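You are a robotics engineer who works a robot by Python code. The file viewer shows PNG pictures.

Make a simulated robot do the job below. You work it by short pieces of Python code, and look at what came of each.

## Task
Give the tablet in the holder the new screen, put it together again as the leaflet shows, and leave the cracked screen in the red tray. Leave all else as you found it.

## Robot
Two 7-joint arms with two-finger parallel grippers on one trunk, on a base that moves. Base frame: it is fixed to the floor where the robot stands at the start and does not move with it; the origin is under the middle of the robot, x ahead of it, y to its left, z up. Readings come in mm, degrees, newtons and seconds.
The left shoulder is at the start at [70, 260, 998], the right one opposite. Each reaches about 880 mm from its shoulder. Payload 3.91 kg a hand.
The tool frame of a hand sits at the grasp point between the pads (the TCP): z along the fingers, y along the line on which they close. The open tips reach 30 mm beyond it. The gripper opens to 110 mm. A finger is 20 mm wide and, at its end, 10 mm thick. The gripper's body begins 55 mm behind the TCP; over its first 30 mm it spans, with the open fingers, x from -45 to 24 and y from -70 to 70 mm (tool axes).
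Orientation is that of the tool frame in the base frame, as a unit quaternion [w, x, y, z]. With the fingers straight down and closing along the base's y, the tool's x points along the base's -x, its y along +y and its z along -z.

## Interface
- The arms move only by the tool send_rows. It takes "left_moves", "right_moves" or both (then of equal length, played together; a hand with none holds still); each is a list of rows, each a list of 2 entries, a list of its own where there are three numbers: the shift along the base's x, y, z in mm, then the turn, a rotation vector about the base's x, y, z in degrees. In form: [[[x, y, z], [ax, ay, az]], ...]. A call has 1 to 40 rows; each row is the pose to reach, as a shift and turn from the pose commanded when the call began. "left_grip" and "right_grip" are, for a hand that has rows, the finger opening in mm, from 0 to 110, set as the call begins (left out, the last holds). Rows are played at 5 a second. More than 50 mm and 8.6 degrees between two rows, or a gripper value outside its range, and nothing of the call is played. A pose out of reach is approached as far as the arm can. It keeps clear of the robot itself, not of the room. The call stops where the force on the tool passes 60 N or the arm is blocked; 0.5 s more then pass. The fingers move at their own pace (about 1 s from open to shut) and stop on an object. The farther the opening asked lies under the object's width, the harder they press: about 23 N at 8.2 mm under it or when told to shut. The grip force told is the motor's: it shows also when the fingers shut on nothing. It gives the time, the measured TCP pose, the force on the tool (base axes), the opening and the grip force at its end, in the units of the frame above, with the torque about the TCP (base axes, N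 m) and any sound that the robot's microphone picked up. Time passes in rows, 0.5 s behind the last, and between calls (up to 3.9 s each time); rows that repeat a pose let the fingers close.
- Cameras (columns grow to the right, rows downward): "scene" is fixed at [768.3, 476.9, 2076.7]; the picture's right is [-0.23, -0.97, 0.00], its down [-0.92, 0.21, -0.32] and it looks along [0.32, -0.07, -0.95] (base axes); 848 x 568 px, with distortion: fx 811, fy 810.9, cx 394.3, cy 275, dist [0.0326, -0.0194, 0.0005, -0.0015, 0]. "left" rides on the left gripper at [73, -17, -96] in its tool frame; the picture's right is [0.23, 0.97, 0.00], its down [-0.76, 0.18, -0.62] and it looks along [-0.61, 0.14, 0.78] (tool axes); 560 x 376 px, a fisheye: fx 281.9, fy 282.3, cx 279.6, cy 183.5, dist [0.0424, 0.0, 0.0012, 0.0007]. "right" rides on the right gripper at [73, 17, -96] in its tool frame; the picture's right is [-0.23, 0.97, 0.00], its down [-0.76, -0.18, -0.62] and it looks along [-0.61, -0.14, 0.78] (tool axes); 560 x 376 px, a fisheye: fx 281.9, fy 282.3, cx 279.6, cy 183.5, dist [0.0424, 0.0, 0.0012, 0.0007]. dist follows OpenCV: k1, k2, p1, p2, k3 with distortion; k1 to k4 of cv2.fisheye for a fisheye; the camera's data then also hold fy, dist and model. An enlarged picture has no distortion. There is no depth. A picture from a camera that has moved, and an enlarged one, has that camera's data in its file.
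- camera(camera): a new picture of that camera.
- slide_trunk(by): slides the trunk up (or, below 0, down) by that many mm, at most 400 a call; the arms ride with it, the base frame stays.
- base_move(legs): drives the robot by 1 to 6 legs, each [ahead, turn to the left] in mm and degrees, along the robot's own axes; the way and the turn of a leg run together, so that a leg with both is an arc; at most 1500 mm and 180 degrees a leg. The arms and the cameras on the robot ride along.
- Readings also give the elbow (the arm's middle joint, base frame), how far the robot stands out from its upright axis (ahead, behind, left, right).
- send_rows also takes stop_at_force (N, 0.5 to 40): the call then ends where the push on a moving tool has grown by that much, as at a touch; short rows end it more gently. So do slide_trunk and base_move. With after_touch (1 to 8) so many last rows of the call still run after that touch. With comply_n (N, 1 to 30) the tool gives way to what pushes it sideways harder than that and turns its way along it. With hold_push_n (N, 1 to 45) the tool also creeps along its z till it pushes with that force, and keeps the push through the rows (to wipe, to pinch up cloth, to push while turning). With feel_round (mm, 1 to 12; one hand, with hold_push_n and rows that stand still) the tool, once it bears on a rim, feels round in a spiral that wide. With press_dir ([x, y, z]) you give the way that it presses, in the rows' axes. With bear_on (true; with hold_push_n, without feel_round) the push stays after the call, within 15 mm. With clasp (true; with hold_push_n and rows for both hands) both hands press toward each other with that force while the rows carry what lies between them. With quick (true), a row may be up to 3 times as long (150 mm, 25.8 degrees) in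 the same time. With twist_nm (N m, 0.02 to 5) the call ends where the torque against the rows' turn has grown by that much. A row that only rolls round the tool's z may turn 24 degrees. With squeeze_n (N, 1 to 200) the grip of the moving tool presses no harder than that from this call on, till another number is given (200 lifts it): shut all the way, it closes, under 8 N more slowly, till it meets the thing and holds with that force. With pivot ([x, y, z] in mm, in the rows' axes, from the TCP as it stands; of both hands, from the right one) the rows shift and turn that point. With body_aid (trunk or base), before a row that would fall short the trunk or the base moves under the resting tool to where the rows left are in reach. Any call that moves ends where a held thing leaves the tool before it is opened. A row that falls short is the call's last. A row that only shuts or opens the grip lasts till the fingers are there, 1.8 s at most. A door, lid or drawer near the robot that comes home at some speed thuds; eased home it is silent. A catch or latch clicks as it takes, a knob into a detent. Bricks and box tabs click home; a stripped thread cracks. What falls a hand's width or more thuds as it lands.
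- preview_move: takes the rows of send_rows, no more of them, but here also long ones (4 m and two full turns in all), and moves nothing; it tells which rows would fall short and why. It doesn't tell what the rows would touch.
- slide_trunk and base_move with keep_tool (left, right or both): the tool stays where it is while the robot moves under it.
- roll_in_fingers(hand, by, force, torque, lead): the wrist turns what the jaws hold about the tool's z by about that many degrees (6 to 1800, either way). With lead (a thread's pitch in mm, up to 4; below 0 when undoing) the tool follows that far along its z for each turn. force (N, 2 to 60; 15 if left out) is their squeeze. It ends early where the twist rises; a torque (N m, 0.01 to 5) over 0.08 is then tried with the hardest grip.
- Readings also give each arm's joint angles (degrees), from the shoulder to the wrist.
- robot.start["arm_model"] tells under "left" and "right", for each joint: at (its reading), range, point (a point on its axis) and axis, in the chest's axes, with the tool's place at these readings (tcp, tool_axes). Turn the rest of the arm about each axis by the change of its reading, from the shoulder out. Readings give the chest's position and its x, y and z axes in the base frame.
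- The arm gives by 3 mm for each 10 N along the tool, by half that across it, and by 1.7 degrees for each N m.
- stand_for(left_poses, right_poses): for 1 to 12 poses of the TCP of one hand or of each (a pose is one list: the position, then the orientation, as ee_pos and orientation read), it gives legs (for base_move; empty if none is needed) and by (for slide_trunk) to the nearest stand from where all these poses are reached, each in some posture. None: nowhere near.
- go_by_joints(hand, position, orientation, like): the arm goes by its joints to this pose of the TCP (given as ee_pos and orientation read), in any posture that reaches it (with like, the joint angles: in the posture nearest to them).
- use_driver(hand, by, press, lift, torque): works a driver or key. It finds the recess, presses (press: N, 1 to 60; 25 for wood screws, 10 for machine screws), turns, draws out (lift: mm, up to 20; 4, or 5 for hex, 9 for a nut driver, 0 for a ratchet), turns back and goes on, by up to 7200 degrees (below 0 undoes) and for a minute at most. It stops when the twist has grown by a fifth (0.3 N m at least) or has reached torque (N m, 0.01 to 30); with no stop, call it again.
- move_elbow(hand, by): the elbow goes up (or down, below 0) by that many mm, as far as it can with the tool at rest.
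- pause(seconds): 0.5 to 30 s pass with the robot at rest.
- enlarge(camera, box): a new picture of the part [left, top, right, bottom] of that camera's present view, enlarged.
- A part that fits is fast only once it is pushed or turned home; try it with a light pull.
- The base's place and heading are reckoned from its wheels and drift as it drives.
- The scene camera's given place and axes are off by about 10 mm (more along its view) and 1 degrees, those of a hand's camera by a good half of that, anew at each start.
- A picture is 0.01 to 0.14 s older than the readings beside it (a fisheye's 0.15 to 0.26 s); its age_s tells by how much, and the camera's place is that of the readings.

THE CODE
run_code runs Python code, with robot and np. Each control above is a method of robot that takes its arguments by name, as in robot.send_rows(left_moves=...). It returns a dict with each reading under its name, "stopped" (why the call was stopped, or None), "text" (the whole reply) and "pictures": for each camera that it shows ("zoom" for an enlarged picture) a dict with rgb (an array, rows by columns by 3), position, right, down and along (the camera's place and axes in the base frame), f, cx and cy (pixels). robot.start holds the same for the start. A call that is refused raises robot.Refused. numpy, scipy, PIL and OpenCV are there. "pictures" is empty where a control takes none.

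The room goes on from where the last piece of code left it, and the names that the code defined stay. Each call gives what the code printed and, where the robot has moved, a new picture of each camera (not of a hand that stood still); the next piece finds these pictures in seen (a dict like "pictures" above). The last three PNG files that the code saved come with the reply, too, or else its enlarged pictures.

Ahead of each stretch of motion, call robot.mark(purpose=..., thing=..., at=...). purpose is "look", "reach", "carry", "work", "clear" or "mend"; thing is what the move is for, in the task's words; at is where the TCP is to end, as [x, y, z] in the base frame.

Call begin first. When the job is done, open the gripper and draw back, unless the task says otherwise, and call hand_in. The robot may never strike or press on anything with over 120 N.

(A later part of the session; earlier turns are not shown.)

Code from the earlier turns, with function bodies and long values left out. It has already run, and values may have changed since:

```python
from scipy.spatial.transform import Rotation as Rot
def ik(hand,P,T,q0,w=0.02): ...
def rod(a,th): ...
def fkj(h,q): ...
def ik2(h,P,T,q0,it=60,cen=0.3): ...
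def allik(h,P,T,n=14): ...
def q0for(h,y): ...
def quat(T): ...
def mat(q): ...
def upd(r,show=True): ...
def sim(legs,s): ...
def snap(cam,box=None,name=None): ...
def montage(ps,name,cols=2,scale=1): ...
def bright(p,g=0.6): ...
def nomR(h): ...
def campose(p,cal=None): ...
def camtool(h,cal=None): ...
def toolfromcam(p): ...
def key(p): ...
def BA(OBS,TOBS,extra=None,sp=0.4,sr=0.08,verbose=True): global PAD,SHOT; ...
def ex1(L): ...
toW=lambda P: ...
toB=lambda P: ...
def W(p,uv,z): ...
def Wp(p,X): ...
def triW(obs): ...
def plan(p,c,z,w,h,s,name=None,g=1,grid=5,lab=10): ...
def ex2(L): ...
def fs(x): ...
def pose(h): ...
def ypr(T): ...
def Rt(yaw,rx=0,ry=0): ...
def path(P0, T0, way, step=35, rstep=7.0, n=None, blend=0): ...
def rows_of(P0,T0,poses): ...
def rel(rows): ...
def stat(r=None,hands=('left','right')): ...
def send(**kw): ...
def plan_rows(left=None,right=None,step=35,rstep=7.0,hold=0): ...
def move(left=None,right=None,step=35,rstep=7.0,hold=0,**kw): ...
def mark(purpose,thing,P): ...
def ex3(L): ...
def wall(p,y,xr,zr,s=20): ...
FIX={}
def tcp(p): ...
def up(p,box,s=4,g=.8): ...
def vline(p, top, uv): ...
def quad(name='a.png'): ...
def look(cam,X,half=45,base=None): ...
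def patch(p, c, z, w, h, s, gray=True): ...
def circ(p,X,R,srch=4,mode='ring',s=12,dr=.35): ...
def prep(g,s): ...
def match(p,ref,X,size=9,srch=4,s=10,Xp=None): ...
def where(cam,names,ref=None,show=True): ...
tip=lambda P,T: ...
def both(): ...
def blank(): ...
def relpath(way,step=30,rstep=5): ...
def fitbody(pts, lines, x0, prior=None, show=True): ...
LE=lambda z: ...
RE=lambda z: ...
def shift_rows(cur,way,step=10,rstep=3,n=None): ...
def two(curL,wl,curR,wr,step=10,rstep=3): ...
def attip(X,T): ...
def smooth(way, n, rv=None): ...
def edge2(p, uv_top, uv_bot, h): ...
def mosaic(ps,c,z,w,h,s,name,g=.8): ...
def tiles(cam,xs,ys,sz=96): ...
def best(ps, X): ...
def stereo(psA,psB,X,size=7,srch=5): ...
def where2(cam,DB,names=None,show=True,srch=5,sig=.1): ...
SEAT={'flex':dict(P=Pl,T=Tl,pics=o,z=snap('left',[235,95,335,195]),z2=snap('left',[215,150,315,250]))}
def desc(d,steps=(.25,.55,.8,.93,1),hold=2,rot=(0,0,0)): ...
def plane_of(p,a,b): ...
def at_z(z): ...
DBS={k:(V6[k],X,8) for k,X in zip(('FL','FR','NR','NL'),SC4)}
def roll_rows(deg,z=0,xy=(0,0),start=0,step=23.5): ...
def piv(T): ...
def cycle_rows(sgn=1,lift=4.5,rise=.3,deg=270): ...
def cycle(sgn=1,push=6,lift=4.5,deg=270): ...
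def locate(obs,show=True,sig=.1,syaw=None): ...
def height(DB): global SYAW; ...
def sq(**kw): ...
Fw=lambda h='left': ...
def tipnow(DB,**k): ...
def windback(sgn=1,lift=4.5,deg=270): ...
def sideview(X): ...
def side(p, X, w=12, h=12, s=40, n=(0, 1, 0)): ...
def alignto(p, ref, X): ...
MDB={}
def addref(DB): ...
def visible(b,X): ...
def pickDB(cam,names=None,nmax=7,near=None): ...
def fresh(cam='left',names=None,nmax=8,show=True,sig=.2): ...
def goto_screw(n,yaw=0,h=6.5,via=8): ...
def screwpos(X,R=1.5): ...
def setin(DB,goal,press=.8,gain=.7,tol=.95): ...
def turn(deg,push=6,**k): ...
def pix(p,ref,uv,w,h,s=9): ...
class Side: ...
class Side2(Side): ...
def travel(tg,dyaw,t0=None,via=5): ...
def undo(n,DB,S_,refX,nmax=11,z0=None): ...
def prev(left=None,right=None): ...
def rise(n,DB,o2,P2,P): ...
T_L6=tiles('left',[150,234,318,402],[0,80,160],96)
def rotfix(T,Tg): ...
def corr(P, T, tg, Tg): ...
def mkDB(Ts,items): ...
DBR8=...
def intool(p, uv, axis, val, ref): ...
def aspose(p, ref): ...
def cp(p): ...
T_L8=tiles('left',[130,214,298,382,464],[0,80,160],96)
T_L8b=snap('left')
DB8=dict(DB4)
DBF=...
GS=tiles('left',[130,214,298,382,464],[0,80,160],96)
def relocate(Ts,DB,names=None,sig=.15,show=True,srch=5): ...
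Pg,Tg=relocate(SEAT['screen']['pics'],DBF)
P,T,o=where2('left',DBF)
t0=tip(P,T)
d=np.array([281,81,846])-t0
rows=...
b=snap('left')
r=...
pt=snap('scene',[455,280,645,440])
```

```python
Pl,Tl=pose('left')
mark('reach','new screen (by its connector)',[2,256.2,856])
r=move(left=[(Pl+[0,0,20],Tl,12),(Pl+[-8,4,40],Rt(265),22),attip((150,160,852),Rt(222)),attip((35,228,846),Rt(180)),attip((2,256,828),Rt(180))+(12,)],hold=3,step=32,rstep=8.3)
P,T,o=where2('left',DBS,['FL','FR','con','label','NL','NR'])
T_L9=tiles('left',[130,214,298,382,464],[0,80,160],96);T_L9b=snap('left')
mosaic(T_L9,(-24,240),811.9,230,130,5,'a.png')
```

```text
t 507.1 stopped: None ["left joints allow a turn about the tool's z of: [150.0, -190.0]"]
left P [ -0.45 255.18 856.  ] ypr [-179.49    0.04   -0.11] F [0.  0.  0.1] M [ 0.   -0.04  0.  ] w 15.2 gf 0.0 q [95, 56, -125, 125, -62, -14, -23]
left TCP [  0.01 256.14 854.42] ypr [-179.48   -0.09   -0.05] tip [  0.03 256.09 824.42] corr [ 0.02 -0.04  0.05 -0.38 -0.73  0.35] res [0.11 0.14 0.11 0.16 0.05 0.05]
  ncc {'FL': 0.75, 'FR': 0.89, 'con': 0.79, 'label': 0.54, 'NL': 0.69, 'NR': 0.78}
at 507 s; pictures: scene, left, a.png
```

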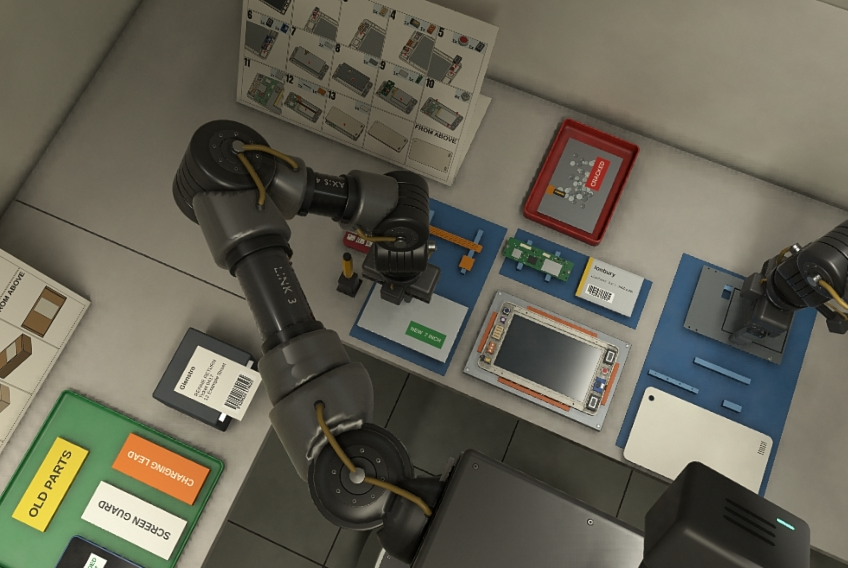

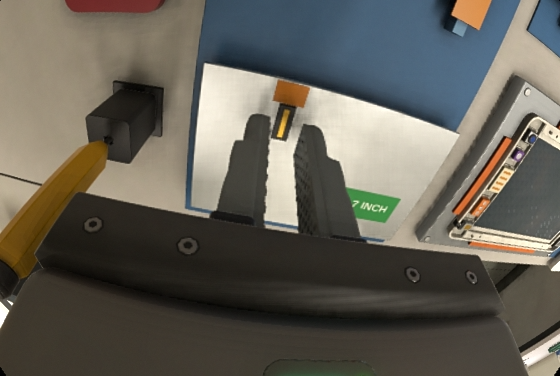

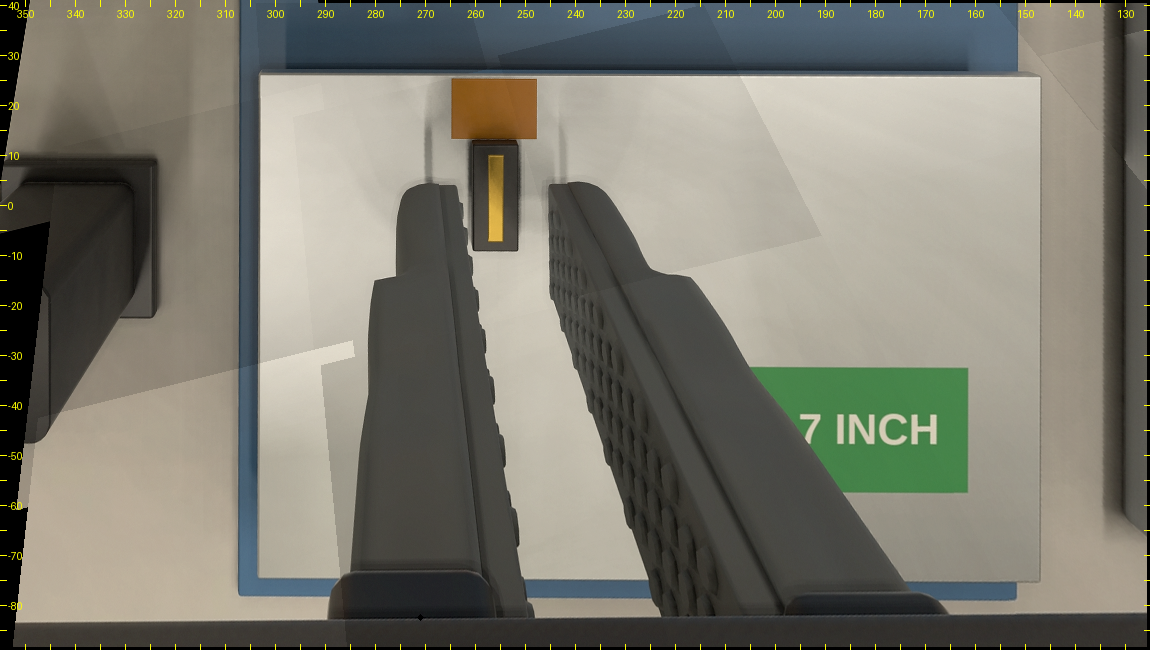

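```python
DBN=mkDB(T_L9,[('FL',[25.8,302.8,811.9],8),('FR',[25.8,147.1,811.9],8),('pad',[19.5,256.3,811.9],(20,14)),('label',[-45,170,811.9],(22,26)),('stand',[9,324,801],8)])
d,rv=corr(P,T,[1.4,256.3,813.2],Rt(179.9));print(d,rv)
mark('reach','new screen (by its connector)',[1.4,256.3,843.2])
r=send(left_moves=rel([[[d[0]*.8*min(1,z/6),d[1]*min(1,z/6),-z],rv*min(1,z/6)] for z in (3,6,8,9.3,10.2,11,11.6,12.2,12.8)]),stop_at_force=2.5)
P,T,o=where2('left',DBN)
if r['stopped'] and abs(P[1]-256.3)<1.8 and tip(P,T)[2]<814:
    e=256.3-P[1]
    r=send(left_moves=rel([[[0,e*.7,0]]]*4),left_grip=0,squeeze_n=200)
    P,T,o=where2('left',DBN)
GN=tiles('left',[130,214,298,382,464],[0,80,160],96)
N=[aspose(p,GS[0]) for p in GN]
ims=[]
for Ts in (GS,N):
    for X in ([49.5,77,814.3],[49.5,-78.5,814.3],[32,30.7,814.3]): ims.append(plan(best(Ts,np.array(X)),X[:2],X[2],20,20,18,None,.8,1,5))
montage(ims,'a.png',3)
```

```text
[  1.39   0.16 -11.22] [ 0.09  0.05 -0.62]
t 509.6 stopped: stopped in row 9 (left hand): the force on the tool changed by as much as was asked; the commanded pose now lies on the row's line, as far along as the tool got ["left joints allow a turn about the tool's z of: [150.0, -190.0]", "stopped in row 9 (left hand): the force on the tool changed by as much as was asked; the commanded pose now lies on the row's line, as far along as the tool got"]
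left P [  1.94 256.82 845.4 ] ypr [179.42   0.04  -0.11] F [ 0.04 -0.22 -0.3 ] M [-0.   -0.01  0.01] w 15.2 gf 0.0 q [93, 55, -125, 123, -61, -15, -25]
left TCP [  1.64 256.62 843.43] ypr [179.42   0.07   0.06] tip [  1.61 256.65 813.43] corr [ 0.02 -0.04  0.07  0.76 -0.53 -0.64] res [0.04 0.03 0.02 0.07 0.04]
  ncc {'FL': 0.91, 'FR': 0.96, 'pad': 0.96, 'label': 0.96, 'stand': 0.9}
t 510.9 stopped: None ["left joints allow a turn about the tool's z of: [150.0, -190.0]"]
left P [  2.23 255.92 845.  ] ypr [179.42   0.04  -0.11] F [0.86 0.01 1.4 ] M [ 0.   -0.02 -0.01] w 8.2 gf 22.8 q [93, 55, -125, 123, -61, -15, -25]
left TCP [  2.03 256.18 843.14] ypr [179.6   -0.05   0.08] tip [  1.98 256.15 813.14] corr [-0.07 -0.01  0.24  1.08 -1.34 -0.09] res [0.15 0.06 0.08 0.03 0.19]
  ncc {'FL': 0.98, 'FR': 0.95, 'pad': 0.93, 'label': 0.96, 'stand': 0.9}
at 511 s; pictures: scene, left, a.png
```

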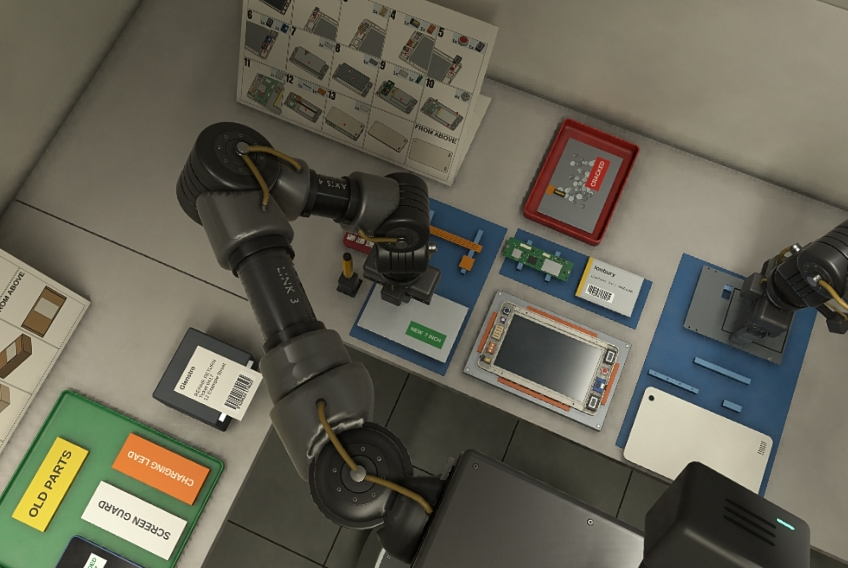

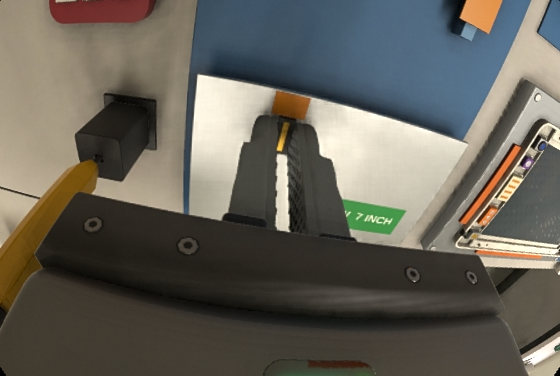

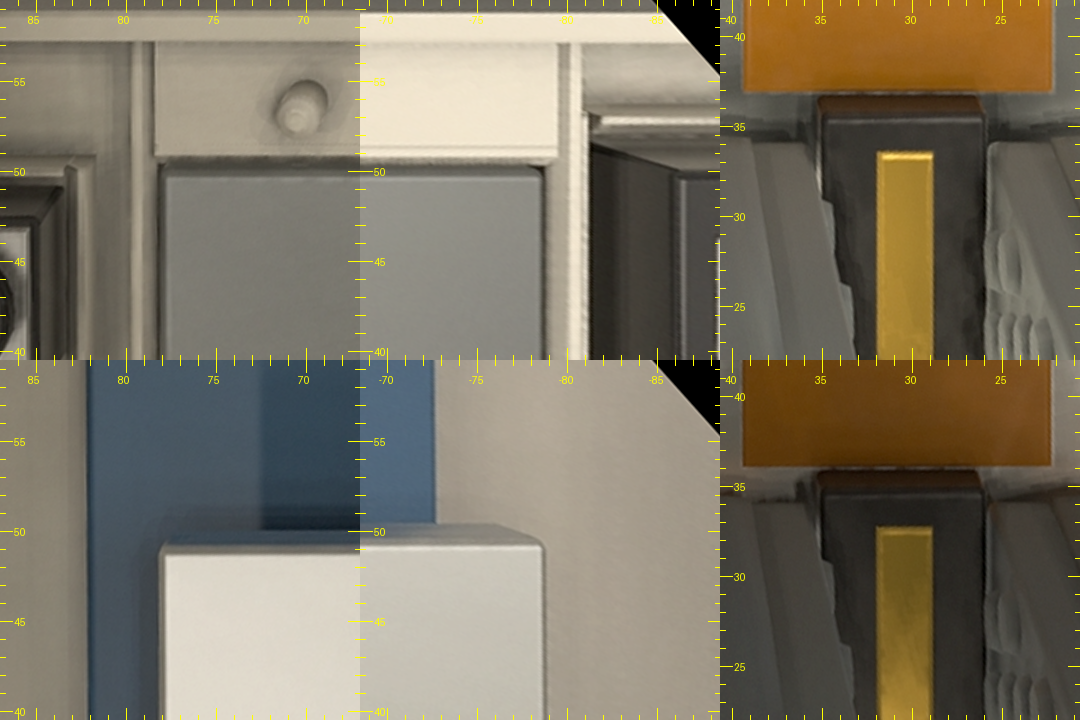

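```python
TGs=np.array([25.77,30.87,816.1]);TTs=Rot.from_rotvec([0,0,np.radians(-.07)]).as_matrix()@SEAT['screen']['T']
d,rv=corr(P,T,TGs+[0,0,7.5],TTs);print(d,rv)
mark('carry','new screen into the frame',TGs+[0,0,30])
rows=smooth([([0,-1,8],rv*0,2.6),([1,-12,17],rv*.2,1.6),([d[0]*.95,d[1]*.95,17],rv),(d,rv,2)],20)
r=send(left_moves=rows+[rows[-1]]*3)
P,T,o=where2('left',DBF)
N=[aspose(p,GS[0]) for p in tiles('left',[130,214,298,382,464],[0,80,160],96)]
GNa=[aspose(p,GS[0]) for p in GN]
for X in ([38,39,814.3],[38,22.5,814.3],[-10,-63,814.3]):
    X=np.array(X);print(match(best(N,X),best(GNa,X),X,6,3)[2]-X)
ims=[plan(best(N,np.array(X)),X[:2],X[2],20,20,18,None,.8,1,5) for X in ([49.5,77,814.3],[49.5,-78.5,814.3],[32,30.7,814.3])]
montage(ims,'a.png',3)
```

```text
[  23.88 -225.26   10.46] [-0.02  0.19  0.33]
t 515.6 stopped: None ["left joints allow a turn about the tool's z of: [180.0, -160.0]"]
left P [ 25.55  30.84 854.5 ] ypr [179.93   0.14  -0.07] F [ 0.32 -0.26 -1.2 ] M [ 0.04 -0.01  0.02] w 8.2 gf 22.9 q [92, 18, -116, 118, -67, -10, 9]
left TCP [ 25.59  30.4  853.91] ypr [-179.89    0.21   -0.  ] tip [ 25.59  30.51 823.91] corr [-0.04 -0.03  0.17 -0.82 -0.82  1.57] res [0.03 0.03 0.07 0.05 0.01 0.02 0.06 0.02 0.05 0.03]
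  ncc {'purple': 0.99, 'cam': 0.98, 'dots': 0.97, 'hFL': 0.97, 'hFR': 0.99, 'spkF': 0.99, 'red': 0.92, 'usb': 0.95, 'bFL': 0.98, 'bFR': 0.98}
[ 0.06 -0.    0.  ]
[0.05 0.07 0.  ]
[-0.02  0.12  0.  ]
at 516 s; pictures: scene, left, a.png
```

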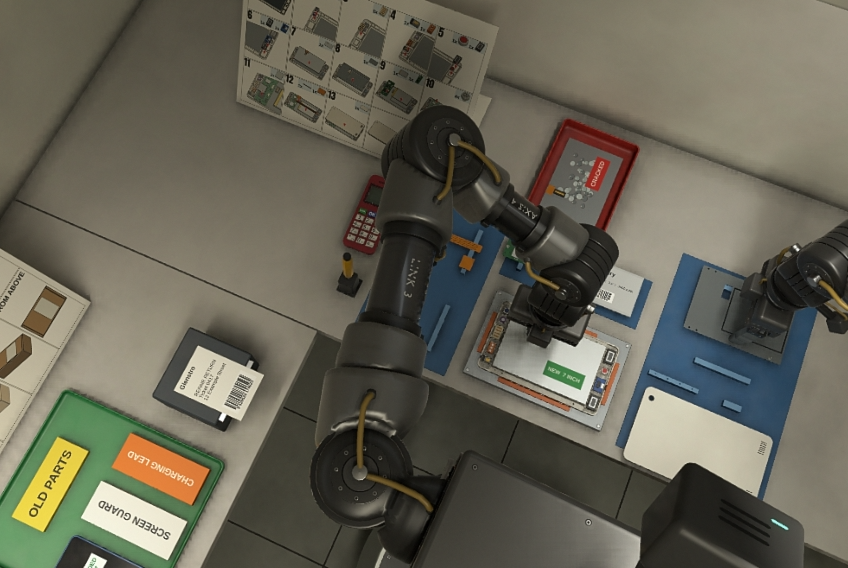

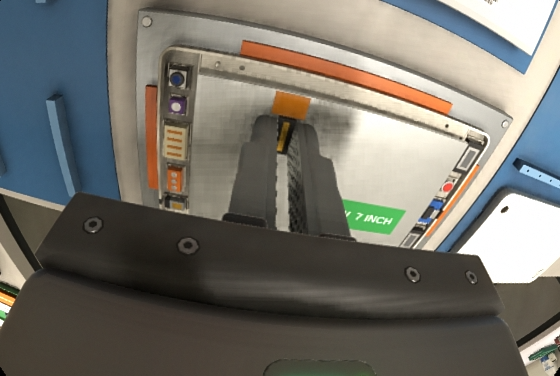

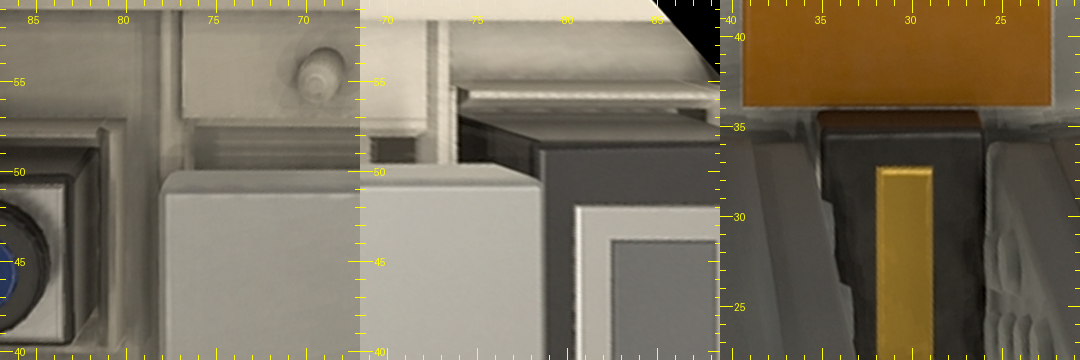

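```python
d,rv=corr(P,T,TGs+[0,0,3.7],TTs);print(d,rv)
r=send(left_moves=rel([[d*[g*.7,g*.7,f],rv*g*.8] for f,g in ((.4,.6),(.75,1),(.95,1),(1,1),(1,1),(1,1))]),stop_at_force=3)
P,T,o=where2('left',DBF);print('err',tip(P,T)-TGs,rotfix(TTs,T))
```

```text
[ 0.32  0.52 -4.11] [-0.29  0.27 -0.19]
t 517.1 stopped: None ["left joints allow a turn about the tool's z of: [180.0, -160.0]"]
left P [ 26.89  31.71 850.3 ] ypr [-179.96    0.04    0.25] F [-0.08  0.44 -1.1 ] M [ 0.04 -0.01  0.  ] w 8.2 gf 23.0 q [91, 18, -116, 117, -66, -10, 8]
left TCP [ 26.24  30.76 850.43] ypr [-179.88    0.04    0.44] tip [ 26.01  30.79 820.44] corr [-0.02 -0.03  0.19 -0.28  0.46 -0.01] res [0.04 0.02 0.06 0.04 0.06 0.06 0.18 0.07 0.05 0.04]
  ncc {'purple': 0.98, 'cam': 0.97, 'dots': 0.97, 'hFL': 0.97, 'hFR': 0.99, 'spkF': 0.99, 'red': 0.82, 'usb': 0.95, 'bFL': 0.97, 'bFR': 0.97}
err [ 0.24 -0.08  4.34] [0.12 0.17 0.19]
at 517 s; pictures: scene, left, 2086_zoom.png, 2087_zoom.png, 2088_zoom.png
```

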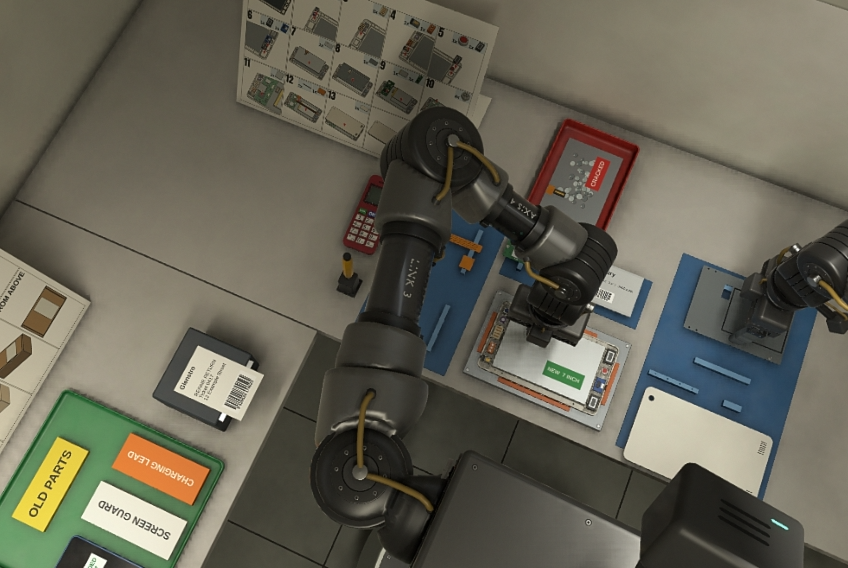

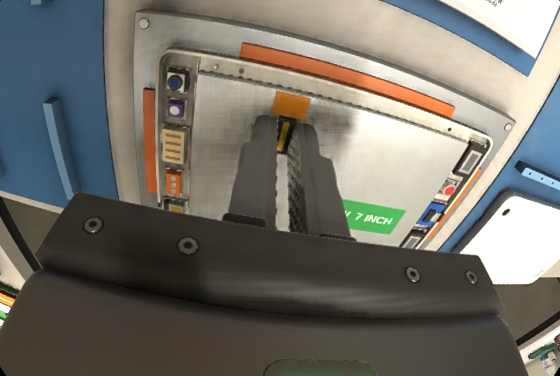

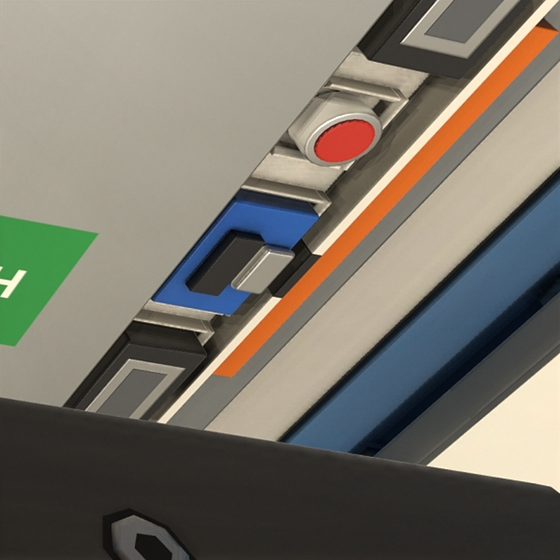

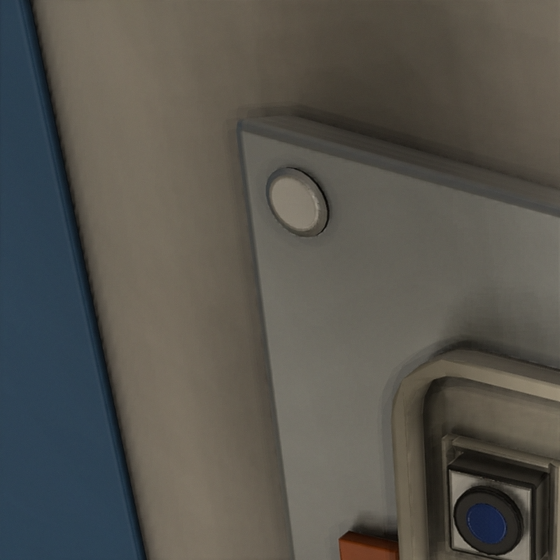

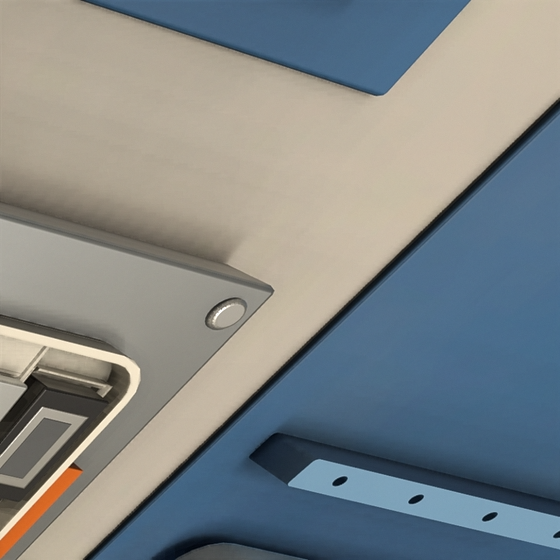

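```python
r=send(left_moves=rel([[[-.3*g,0,-z],[-.05*g,-.1*g,-.22*g]] for z,g in ((.5,.7),(1.2,1),(2,1),(2.8,1),(3.6,1),(4.3,1),(5,1),(5.6,1),(6.2,1))]),stop_at_force=4)
P,T,o=where2('left',DBF);print('err',tip(P,T)-TGs,rotfix(TTs,T))
N=tiles('left',[130,214,298,382,464],[0,80,160],96)
ims=[]
for Ts in (GS,N):
    for X in ([49.5,77,814.3],[49.5,-78.5,814.3],[-30,-78.5,814.3],[-35,77,814.3]): ims.append(plan(best(Ts,np.array(X)),X[:2],X[2],16,16,20,None,.8,1,5))
montage(ims,'a.png',4)
```

```text
t 519.5 stopped: stopped in row 9 (left hand): the force on the tool changed by as much as was asked; the commanded pose now lies on the row's line, as far along as the tool got ["left joints allow a turn about the tool's z of: [180.0, -160.0]", "stopped in row 9 (left hand): the force on the tool changed by as much as was asked; the commanded pose now lies on the row's line, as far along as the tool got"]
left P [ 25.47  33.14 846.8 ] ypr [179.57   0.04   0.25] F [ 0.22 -0.46  1.3 ] M [ 0.01 -0.04  0.01] w 8.2 gf 22.7 q [90, 18, -116, 117, -66, -11, 8]
left TCP [ 25.29  31.03 845.81] ypr [179.73   0.01   0.35] tip [ 25.11  31.04 815.81] corr [ 0.01  0.02  0.21  0.67 -0.15  0.67] res [0.07 0.05 0.09 0.01 0.12 0.13 0.29 0.09 0.32 0.46]
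  ncc {'purple': 0.97, 'cam': 0.95, 'dots': 0.97, 'hFL': 0.99, 'hFR': 1.0, 'spkF': 0.97, 'red': 0.75, 'usb': 0.92, 'bFL': 0.99, 'bFR': 0.97}
err [-0.66  0.17 -0.29] [ 0.09  0.08 -0.19]
at 519 s; pictures: scene, left, a.png
```

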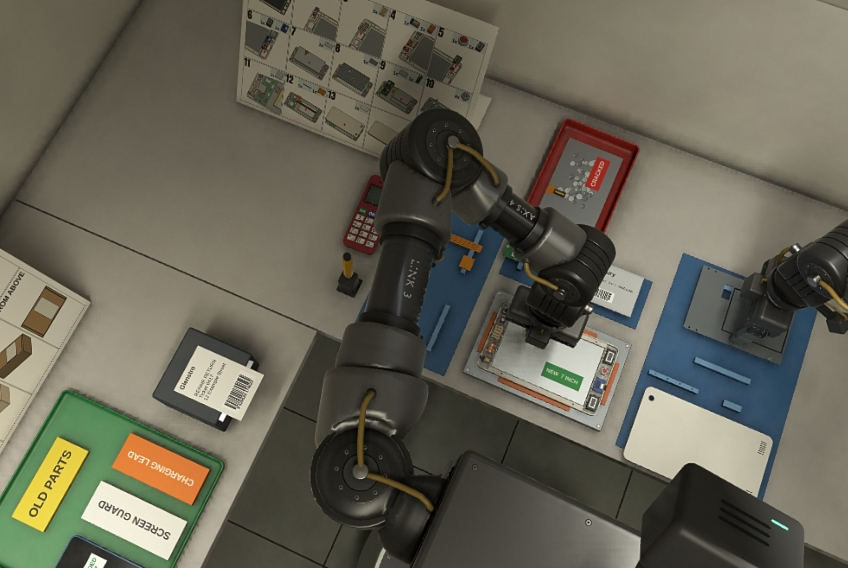

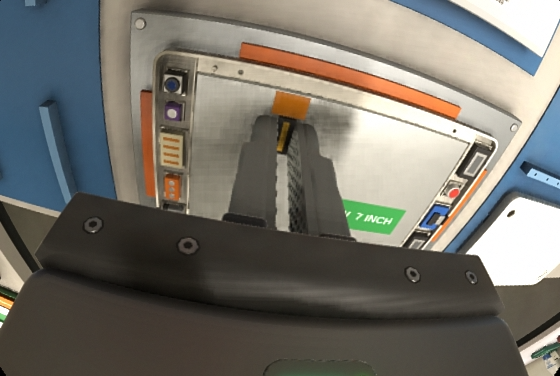

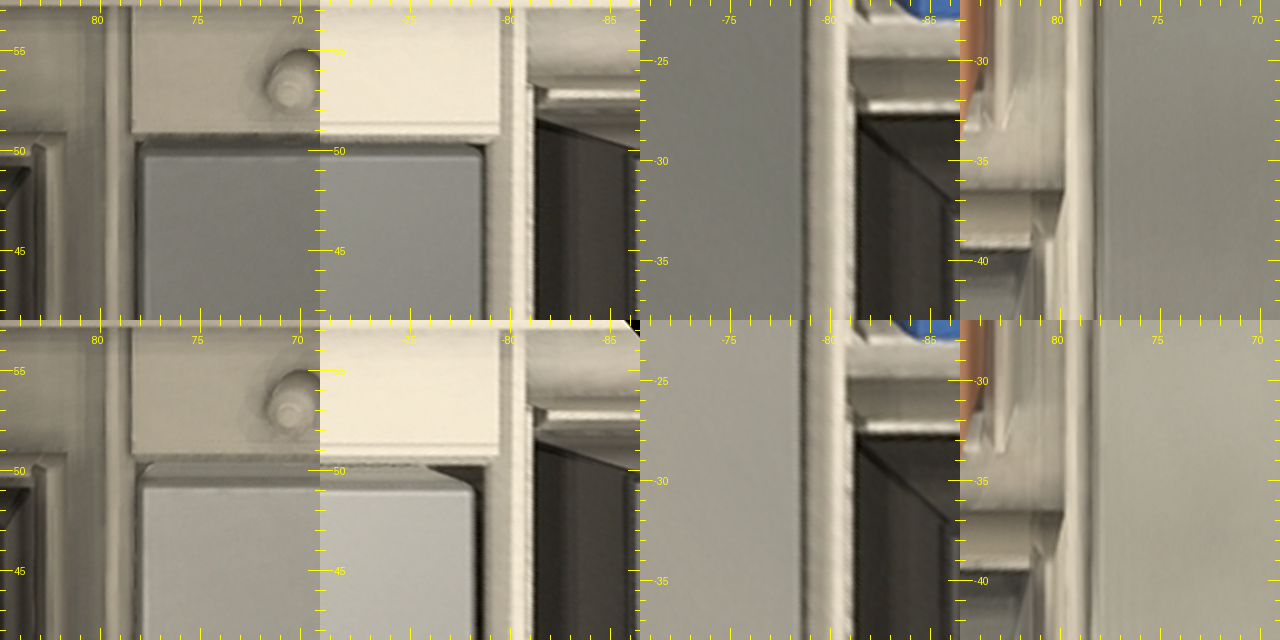

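```python
mark('work','press the new screen home',[25.7,30.9,845.8])
r=send(left_moves=rel([[[.5,-.1,.3],[0,0,.1]],[[.6,-.1,.3],[0,0,.12]],[[.6,-.1,-.6],[0,0,.12]],[[.6,-.1,-1.6],[0,0,.12]],[[.6,-.1,-1.6],[0,0,.12]]]))
DBFf={k:v for k,v in DBF.items() if k not in('bFL','bFR','red')}
P,T,o=where2('left',DBFf);print('err',tip(P,T)-TGs,rotfix(TTs,T))
N=tiles('left',[130,214,298,382,464],[0,80,160],96)
ims=[]
for Ts in (T_L8,N):
    for X in ([49.5,77,814.3],[49.5,-78.5,814.3],[-30,-78.5,814.3],[33,30.7,817]): ims.append(plan(best(Ts,np.array(X)),X[:2],X[2],16,16,20,None,.8,1,5))
montage(ims,'a.png',4)
```

```text
t 520.5 stopped: None ["left joints allow a turn about the tool's z of: [180.0, -160.0]"]
left P [ 25.84  32.8  846.7 ] ypr [179.42   0.07   0.14] F [-0.61 -0.7   3.5 ] M [ 0.01 -0.08  0.  ] w 8.2 gf 23.5 q [90, 18, -116, 117, -66, -11, 7]
left TCP [ 25.79  30.49 845.77] ypr [179.69   0.02   0.28] tip [ 25.64  30.5  815.77] corr [ 0.03  0.02  0.24  0.78 -0.37  0.82] res [0.04 0.03 0.02 0.05 0.03 0.05 0.03]
  ncc {'purple': 0.98, 'cam': 0.95, 'dots': 0.96, 'hFL': 0.98, 'hFR': 1.0, 'spkF': 0.99, 'usb': 0.93}
err [-0.13 -0.37 -0.33] [ 0.1   0.01 -0.24]
at 521 s; pictures: scene, a.png
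```

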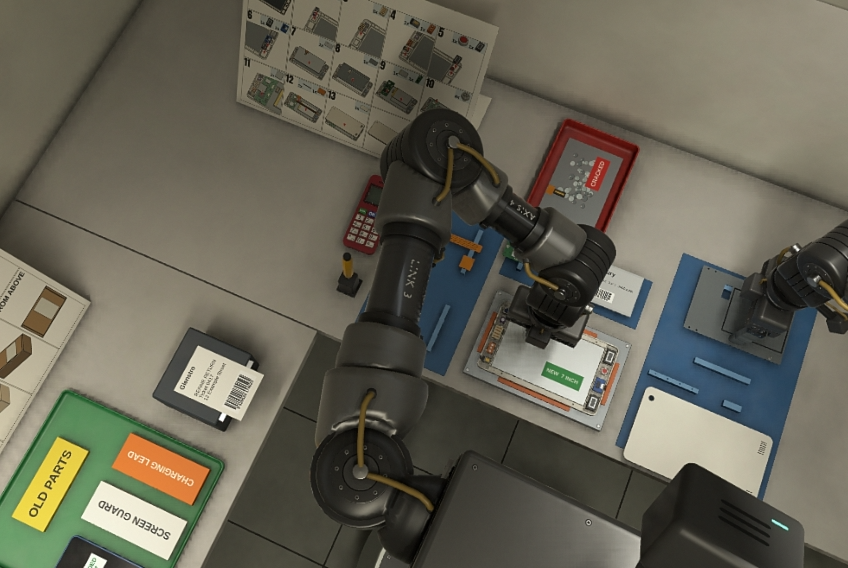

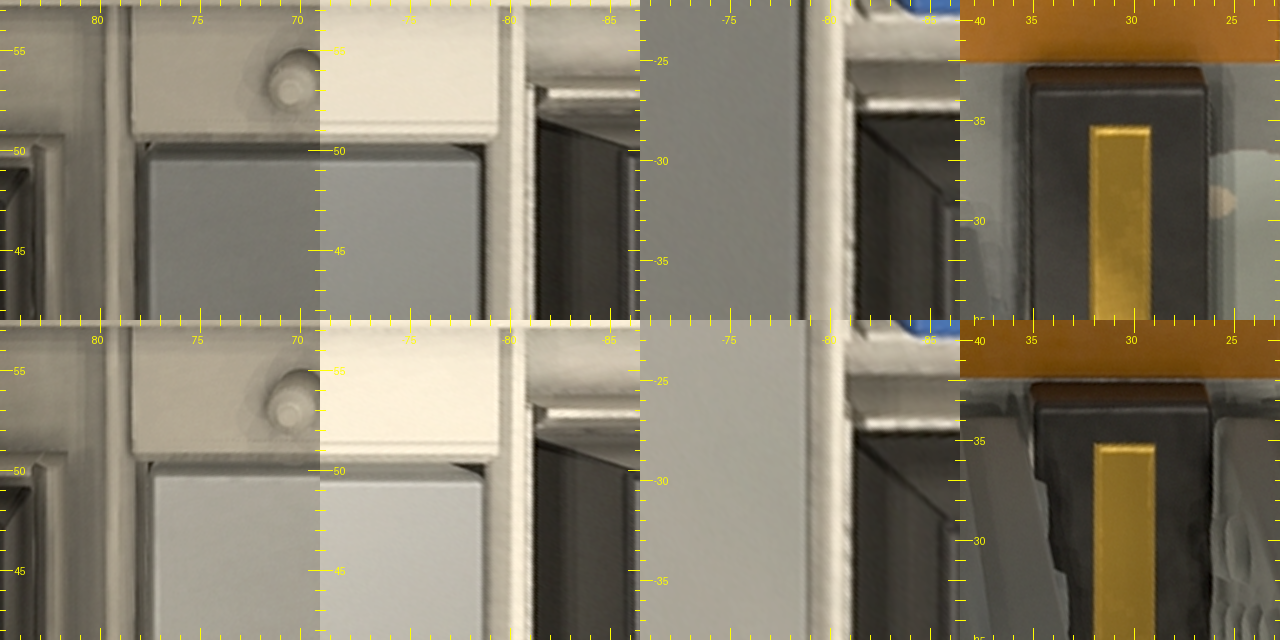

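```python
SEAT['newscreen']=dict(P=P,T=T,tiles=N)
# the plate's own marks, in the frame of its seated place
Gp=SEAT['plate']['grip_tiles']
for nm,X in dict(hFL=[54.1,58.1,815.1],hNL=[-55.2,58,815.1]).items():
    X=np.array(X);print(nm,circ(best(Gp,X),X,1.3,1.5,'dark')[1:],circ(best(T_L6,X),X,1.3,1.5,'dark')[1:])
PLF=[('rFL',[38.8,21.5,817.2],5),('rNL',[-39.8,21.5,817.2],5),('rFR',[38.6,-75.8,817.2],5),('rN',[-39.5,-50,817.2],0)][:3]
PLH=[np.array(X) for X in ([54.1,58.0,815.1],[-55.1,58.0,815.1],[54.1,70.0,815.1],[-55.1,70.0,815.1])]
def bodyT(x): return Rot.from_rotvec(np.radians(x[3:])).as_matrix(),x[:3]
def platefit(x0,srch=4,show=True,holes=True):
    b=snap('right');x=np.array(x0,float);ps={}
    for it in range(3):
        R,t=bodyT(x);pts=[];sc=[]
        for n,X,s in PLF:
            X=np.array(X);Xp=R@X+t
            if n not in ps: ps[n]=look('right',Xp,30,b)
            uv,c,Y=match(ps[n],best(Gp,X),X,s,srch if it==0 else 1.5,Xp=Xp);sc.append(round(c,2))
            if c>.5:pts.append((ps[n],uv,X,.1))
        for k,X in enumerate(PLH):
            Xp=R@X+t
            if k not in ps: ps[k]=look('right',Xp,20,b)
            if it>0 and holes:
                a=circ(ps[k],Xp,1.4,2 if it==1 else .8,'dark');a2=circ(ps[k],Xp,1.4,2 if it==1 else .8,'light');a=a if a[1]>a2[1] else a2;sc.append(round(a[1],2))
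                if a[1]>.06:pts.append((ps[k],a[0],X,.15))
        x=fitbody(pts,[],x,np.array([5,5,5,2,2,2.]),show=show)
    if show:print(sc)
    R,t=bodyT(x)
    ims=[plan(ps[n],(R@np.array(X)+t)[:2],(R@np.array(X)+t)[2],10,10,22,None,.7,1,5) for n,X in [(a[0],a[1]) for a in PLF]+list(enumerate(PLH))]
    montage(ims,'a.png',4)
    return x,b
Pc,Tc=tcp(snap('right'));tt=tip(Pc,Tc);print(tt,ypr(Tc))
x,b=platefit([tt[0]+.3,tt[1]+1.5,tt[2]-816.6,0,0,0])
R,t=bodyT(x);print('hand in plate frame',R.T@(tt-t),ypr(R.T@Tc))
```

```text
hFL (0.08608158677816391, array([ 54.19,  58.84, 815.1 ])) (0.17437776923179626, array([ 54.36,  57.02, 815.1 ]))
hNL (0.14166778326034546, array([-54.01,  56.42, 815.1 ])) (0.15776510536670685, array([-55.48,  57.46, 815.1 ]))
[ 192.54 -262.72  815.46] [90.13  3.65  0.15]
body [ 192.35 -261.53   -1.48   -0.1     0.03    0.18] sd [3.03 4.26 0.13 0.31 0.22 0.16] maxres 0.0
body [ 193.57 -252.57   -1.34    0.54   -0.05    0.28] sd [1.43 1.84 0.11 0.13 0.1  0.07] maxres 2.2
body [ 193.37 -251.38   -1.39    0.62   -0.04    0.31] sd [1.43 1.84 0.11 0.13 0.1  0.07] maxres 2.1
[0.77, 0.83, 0.89, 0.3, 0.32, 0.25, 0.26]
hand in plate frame [ -0.34  -2.44 816.92] [89.82  3.02  0.16]
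at 521 s; pictures: a.png
```

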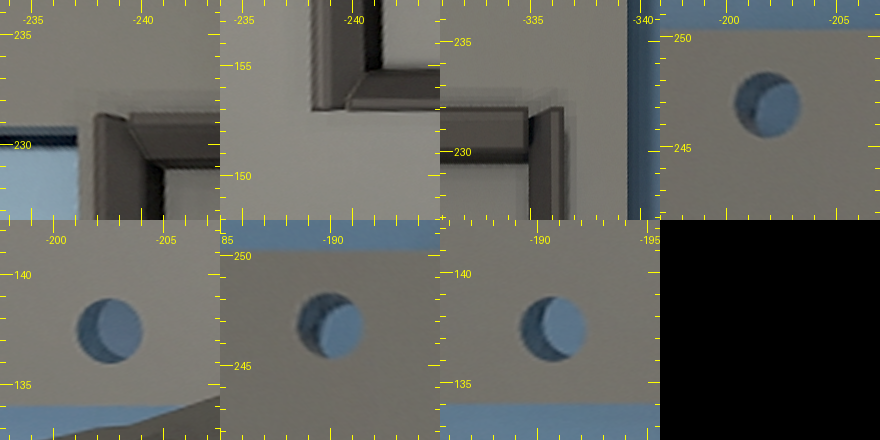

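```python
x,b=platefit([192.35,-261.53,-1.48,0,0,.18],holes=False,show=False);R,t=bodyT(np.r_[x[:3],0,0,x[5]]+0)
R,t=bodyT(x);Pc,Tc=tcp(b);tg=R@np.array([-.55,-1.1,816.9])+t
d,rv=corr(Pc,Tc,tg,Rt(90+x[5]));print(x,d,rv)
mark('clear','new screen',[25.7,30.7,860])
send(left_moves=rel([[[0,0,.6]],[[0,0,1.2]],[[0,0,1.2]]]),left_grip=15)
Pl,Tl=pose('left')
kl=plan_rows(left=[(Pl+[0,0,16],Tl,9),attip((60,75,846),Rt(205)),attip((135,150,850),Rt(270))],step=24,rstep=8.3,hold=1)['left_moves']
n=len(kl);rr=rel([[d*min(1,(k+1)/4),rv*min(1,(k+1)/4)] for k in range(n)])
mark('reach','mid plate (right hand); the left makes room',attip(tg,Rt(90))[0])
r=send(left_moves=kl,right_moves=rr)
r=send(right_moves=rel([[[0,0,-z]] for z in (.5,1,1.4,1.8,2.2)]),stop_at_force=2.5)
x,b=platefit(x,holes=False);R,t=bodyT(x);Pc,Tc=tcp(b);print('hand in plate frame',R.T@(tip(Pc,Tc)-t),ypr(R.T@Tc))
```

```text
[ 192.27 -261.9    -1.48   -0.13    0.03    0.17] [-0.46  3.41  0.03] [-3.65 -0.15  0.04]
t 521.5 stopped: None ["left joints allow a turn about the tool's z of: [180.0, -160.0]"]
left P [ 25.62  30.4  847.  ] ypr [179.31  -0.18   0.18] F [-0.53 -0.64  2.  ] M [-0.01 -0.02 -0.01] w 15.2 gf 0.0 q [90, 18, -116, 117, -66, -11, 8]
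t 524.7 stopped: None ["left joints allow a turn about the tool's z of: [250.0, -100.0]", "right joints allow a turn about the tool's z of: [120.0, -250.0]"]
left P [134.88 151.33 879.9 ] ypr [-89.75  -0.51   0.26] F [-0.14  0.02 -1.  ] M [-0.01 -0.04  0.  ] w 15.3 gf 0.1 q [90, 35, -109, 98, -71, -2, 66]
right P [ 192.61 -262.32  843.8 ] ypr [90.04 -0.36 -0.2 ] F [0.22 0.54 0.6 ] M [ 0.    0.01 -0.01] w 84.3 gf 0.1 q [88, 11, -115, 71, -65, 6, 60]
t 526.2 stopped: stopped in row 5 (right hand): the force on the tool changed by as much as was asked; the commanded pose now lies on the row's line, as far along as the tool got ["right joints allow a turn about the tool's z of: [120.0, -250.0]", "stopped in row 5 (right hand): the force on the tool changed by as much as was asked; the commanded pose now lies on the row's line, as far along as the tool got"]
right P [ 192.72 -261.12  842.7 ] ypr [90.04 -0.31 -0.1 ] F [-0.11 -0.7   0.8 ] M [-0.02  0.01  0.  ] w 84.3 gf 0.0 q [88, 11, -115, 71, -65, 6, 60]
body [ 193.26 -261.38   -3.76   -0.04    0.09    0.1 ] sd [3.09 3.99 0.13 0.29 0.22 0.14] maxres 0.1
body [ 193.89 -261.41   -3.78   -0.04    0.04    0.09] sd [3.09 3.99 0.13 0.29 0.22 0.14] maxres 0.1
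body [ 194.17 -261.6    -3.79   -0.06    0.02    0.08] sd [3.08 4.   0.13 0.29 0.22 0.14] maxres 0.1
[0.78, 0.87, 0.92]
hand in plate frame [  0.38  -1.36 816.33] [89.84 -0.09 -0.11]
at 526 s; pictures: scene, right, left, a.png
```

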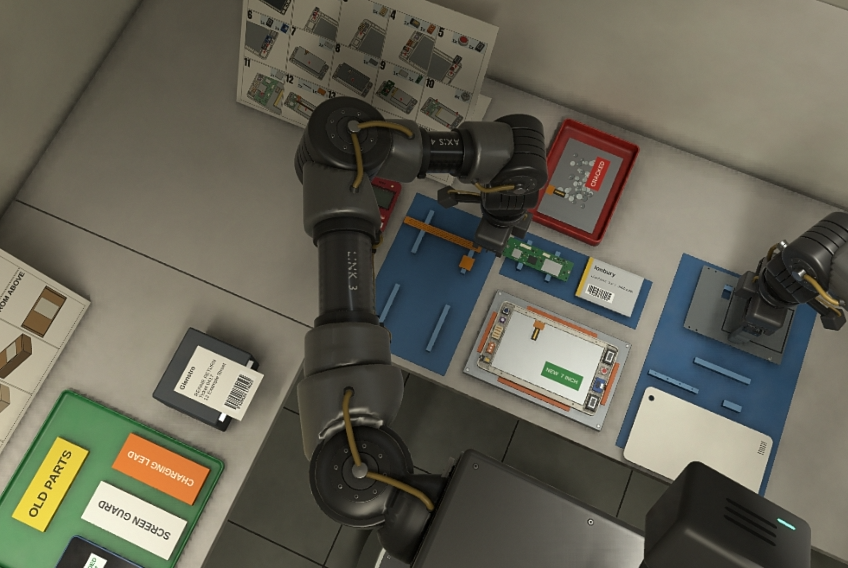

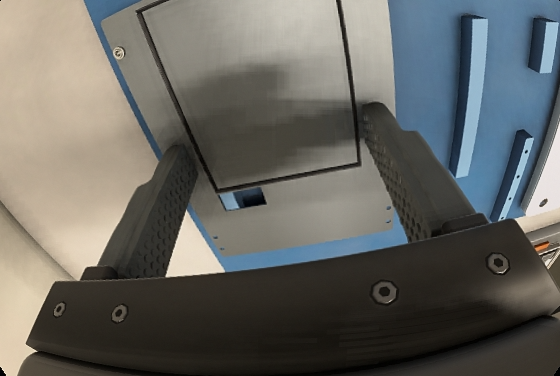

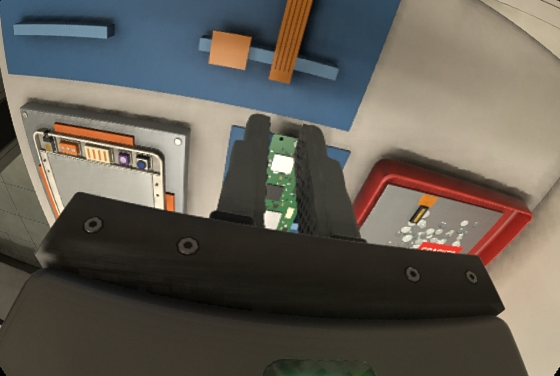

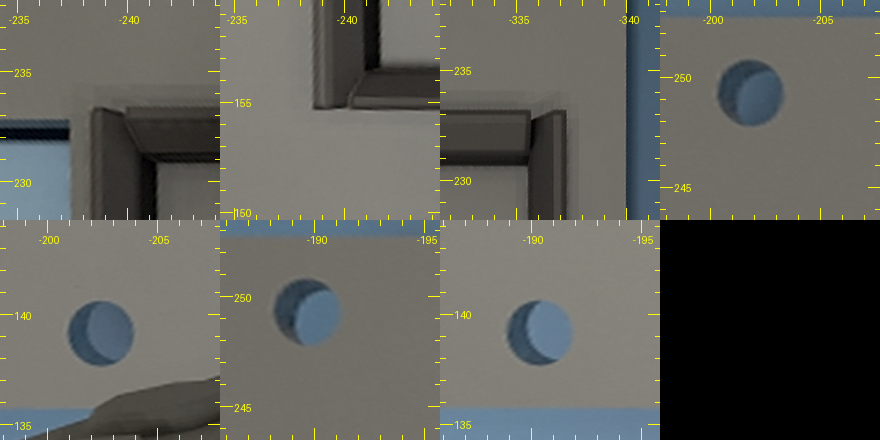

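```python
mark('reach','mid plate',pose('right')[0])
r=send(right_moves=rel([[[-.6,0,0]]]*4),right_grip=0,squeeze_n=200)
x,b=platefit(x,holes=False,show=False);R,t=bodyT(x);Pc,Tc=tcp(b);hp=R.T@(tip(Pc,Tc)-t);hT=R.T@Tc;print('hand in plate frame',hp,ypr(hT))
Pq,Tq=pose('right');d=hp+[0,0,9]-np.array([193.2,-262,811.7]);rv=rotfix(Tc,hT);print(d,rv)
mark('carry','mid plate back into the frame',hp+[0,0,30])
rows=smooth([([0,0,10],rv*0,2.8),([-10,14,21],rv*.2,1.5),(d*[.95,.95,0]+[0,0,21],rv),(d,rv,2)],25)
r=send(right_moves=rows+[rows[-1]]*3)
DBR8f={k:DBR8[k] for k in ['purple','sim','dots','yellow','fenF']}
Pr,Tr,o=where2('right',DBR8f)
montage([snap('right',[200,215,410,285]),snap('left',[30,110,190,220])],'b.png')
```

```text
t 527.6 stopped: None ["right joints allow a turn about the tool's z of: [120.0, -250.0]"]
right P [ 191.6  -261.45  843.3 ] ypr [90.15 -0.2   0.1 ] F [0.78 0.45 0.9 ] M [-0.    0.02  0.02] w 77.3 gf 22.8 q [88, 11, -115, 71, -65, 6, 60]
hand in plate frame [ -0.56  -1.04 816.28] [90.09 -0.21 -0.04]
[-193.76  260.96   13.58] [0.01 0.05 0.05]
t 533.3 stopped: None ["right joints allow a turn about the tool's z of: [70.0, -280.0]"]
right P [ -1.1  -1.1 855.2] ypr [90.15 -0.2   0.1 ] F [-0.02 -0.14 -0.4 ] M [ 0.02  0.   -0.02] w 77.3 gf 22.8 q [87, -19, -109, 86, -72, -2, 103]
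right TCP [ -1.84  -1.58 854.73] ypr [90.09 -0.13 -0.09] tip [ -1.79  -1.65 824.73] corr [-0.01 -0.05  0.05 -1.15 -0.65 -1.44] res [0.14 0.01 0.16]
  ncc {'purple': 0.6, 'sim': 0.74, 'dots': 0.84, 'yellow': 0.48, 'fenF': 0.19}
at 533 s; pictures: scene, right, a.png, b.png
```

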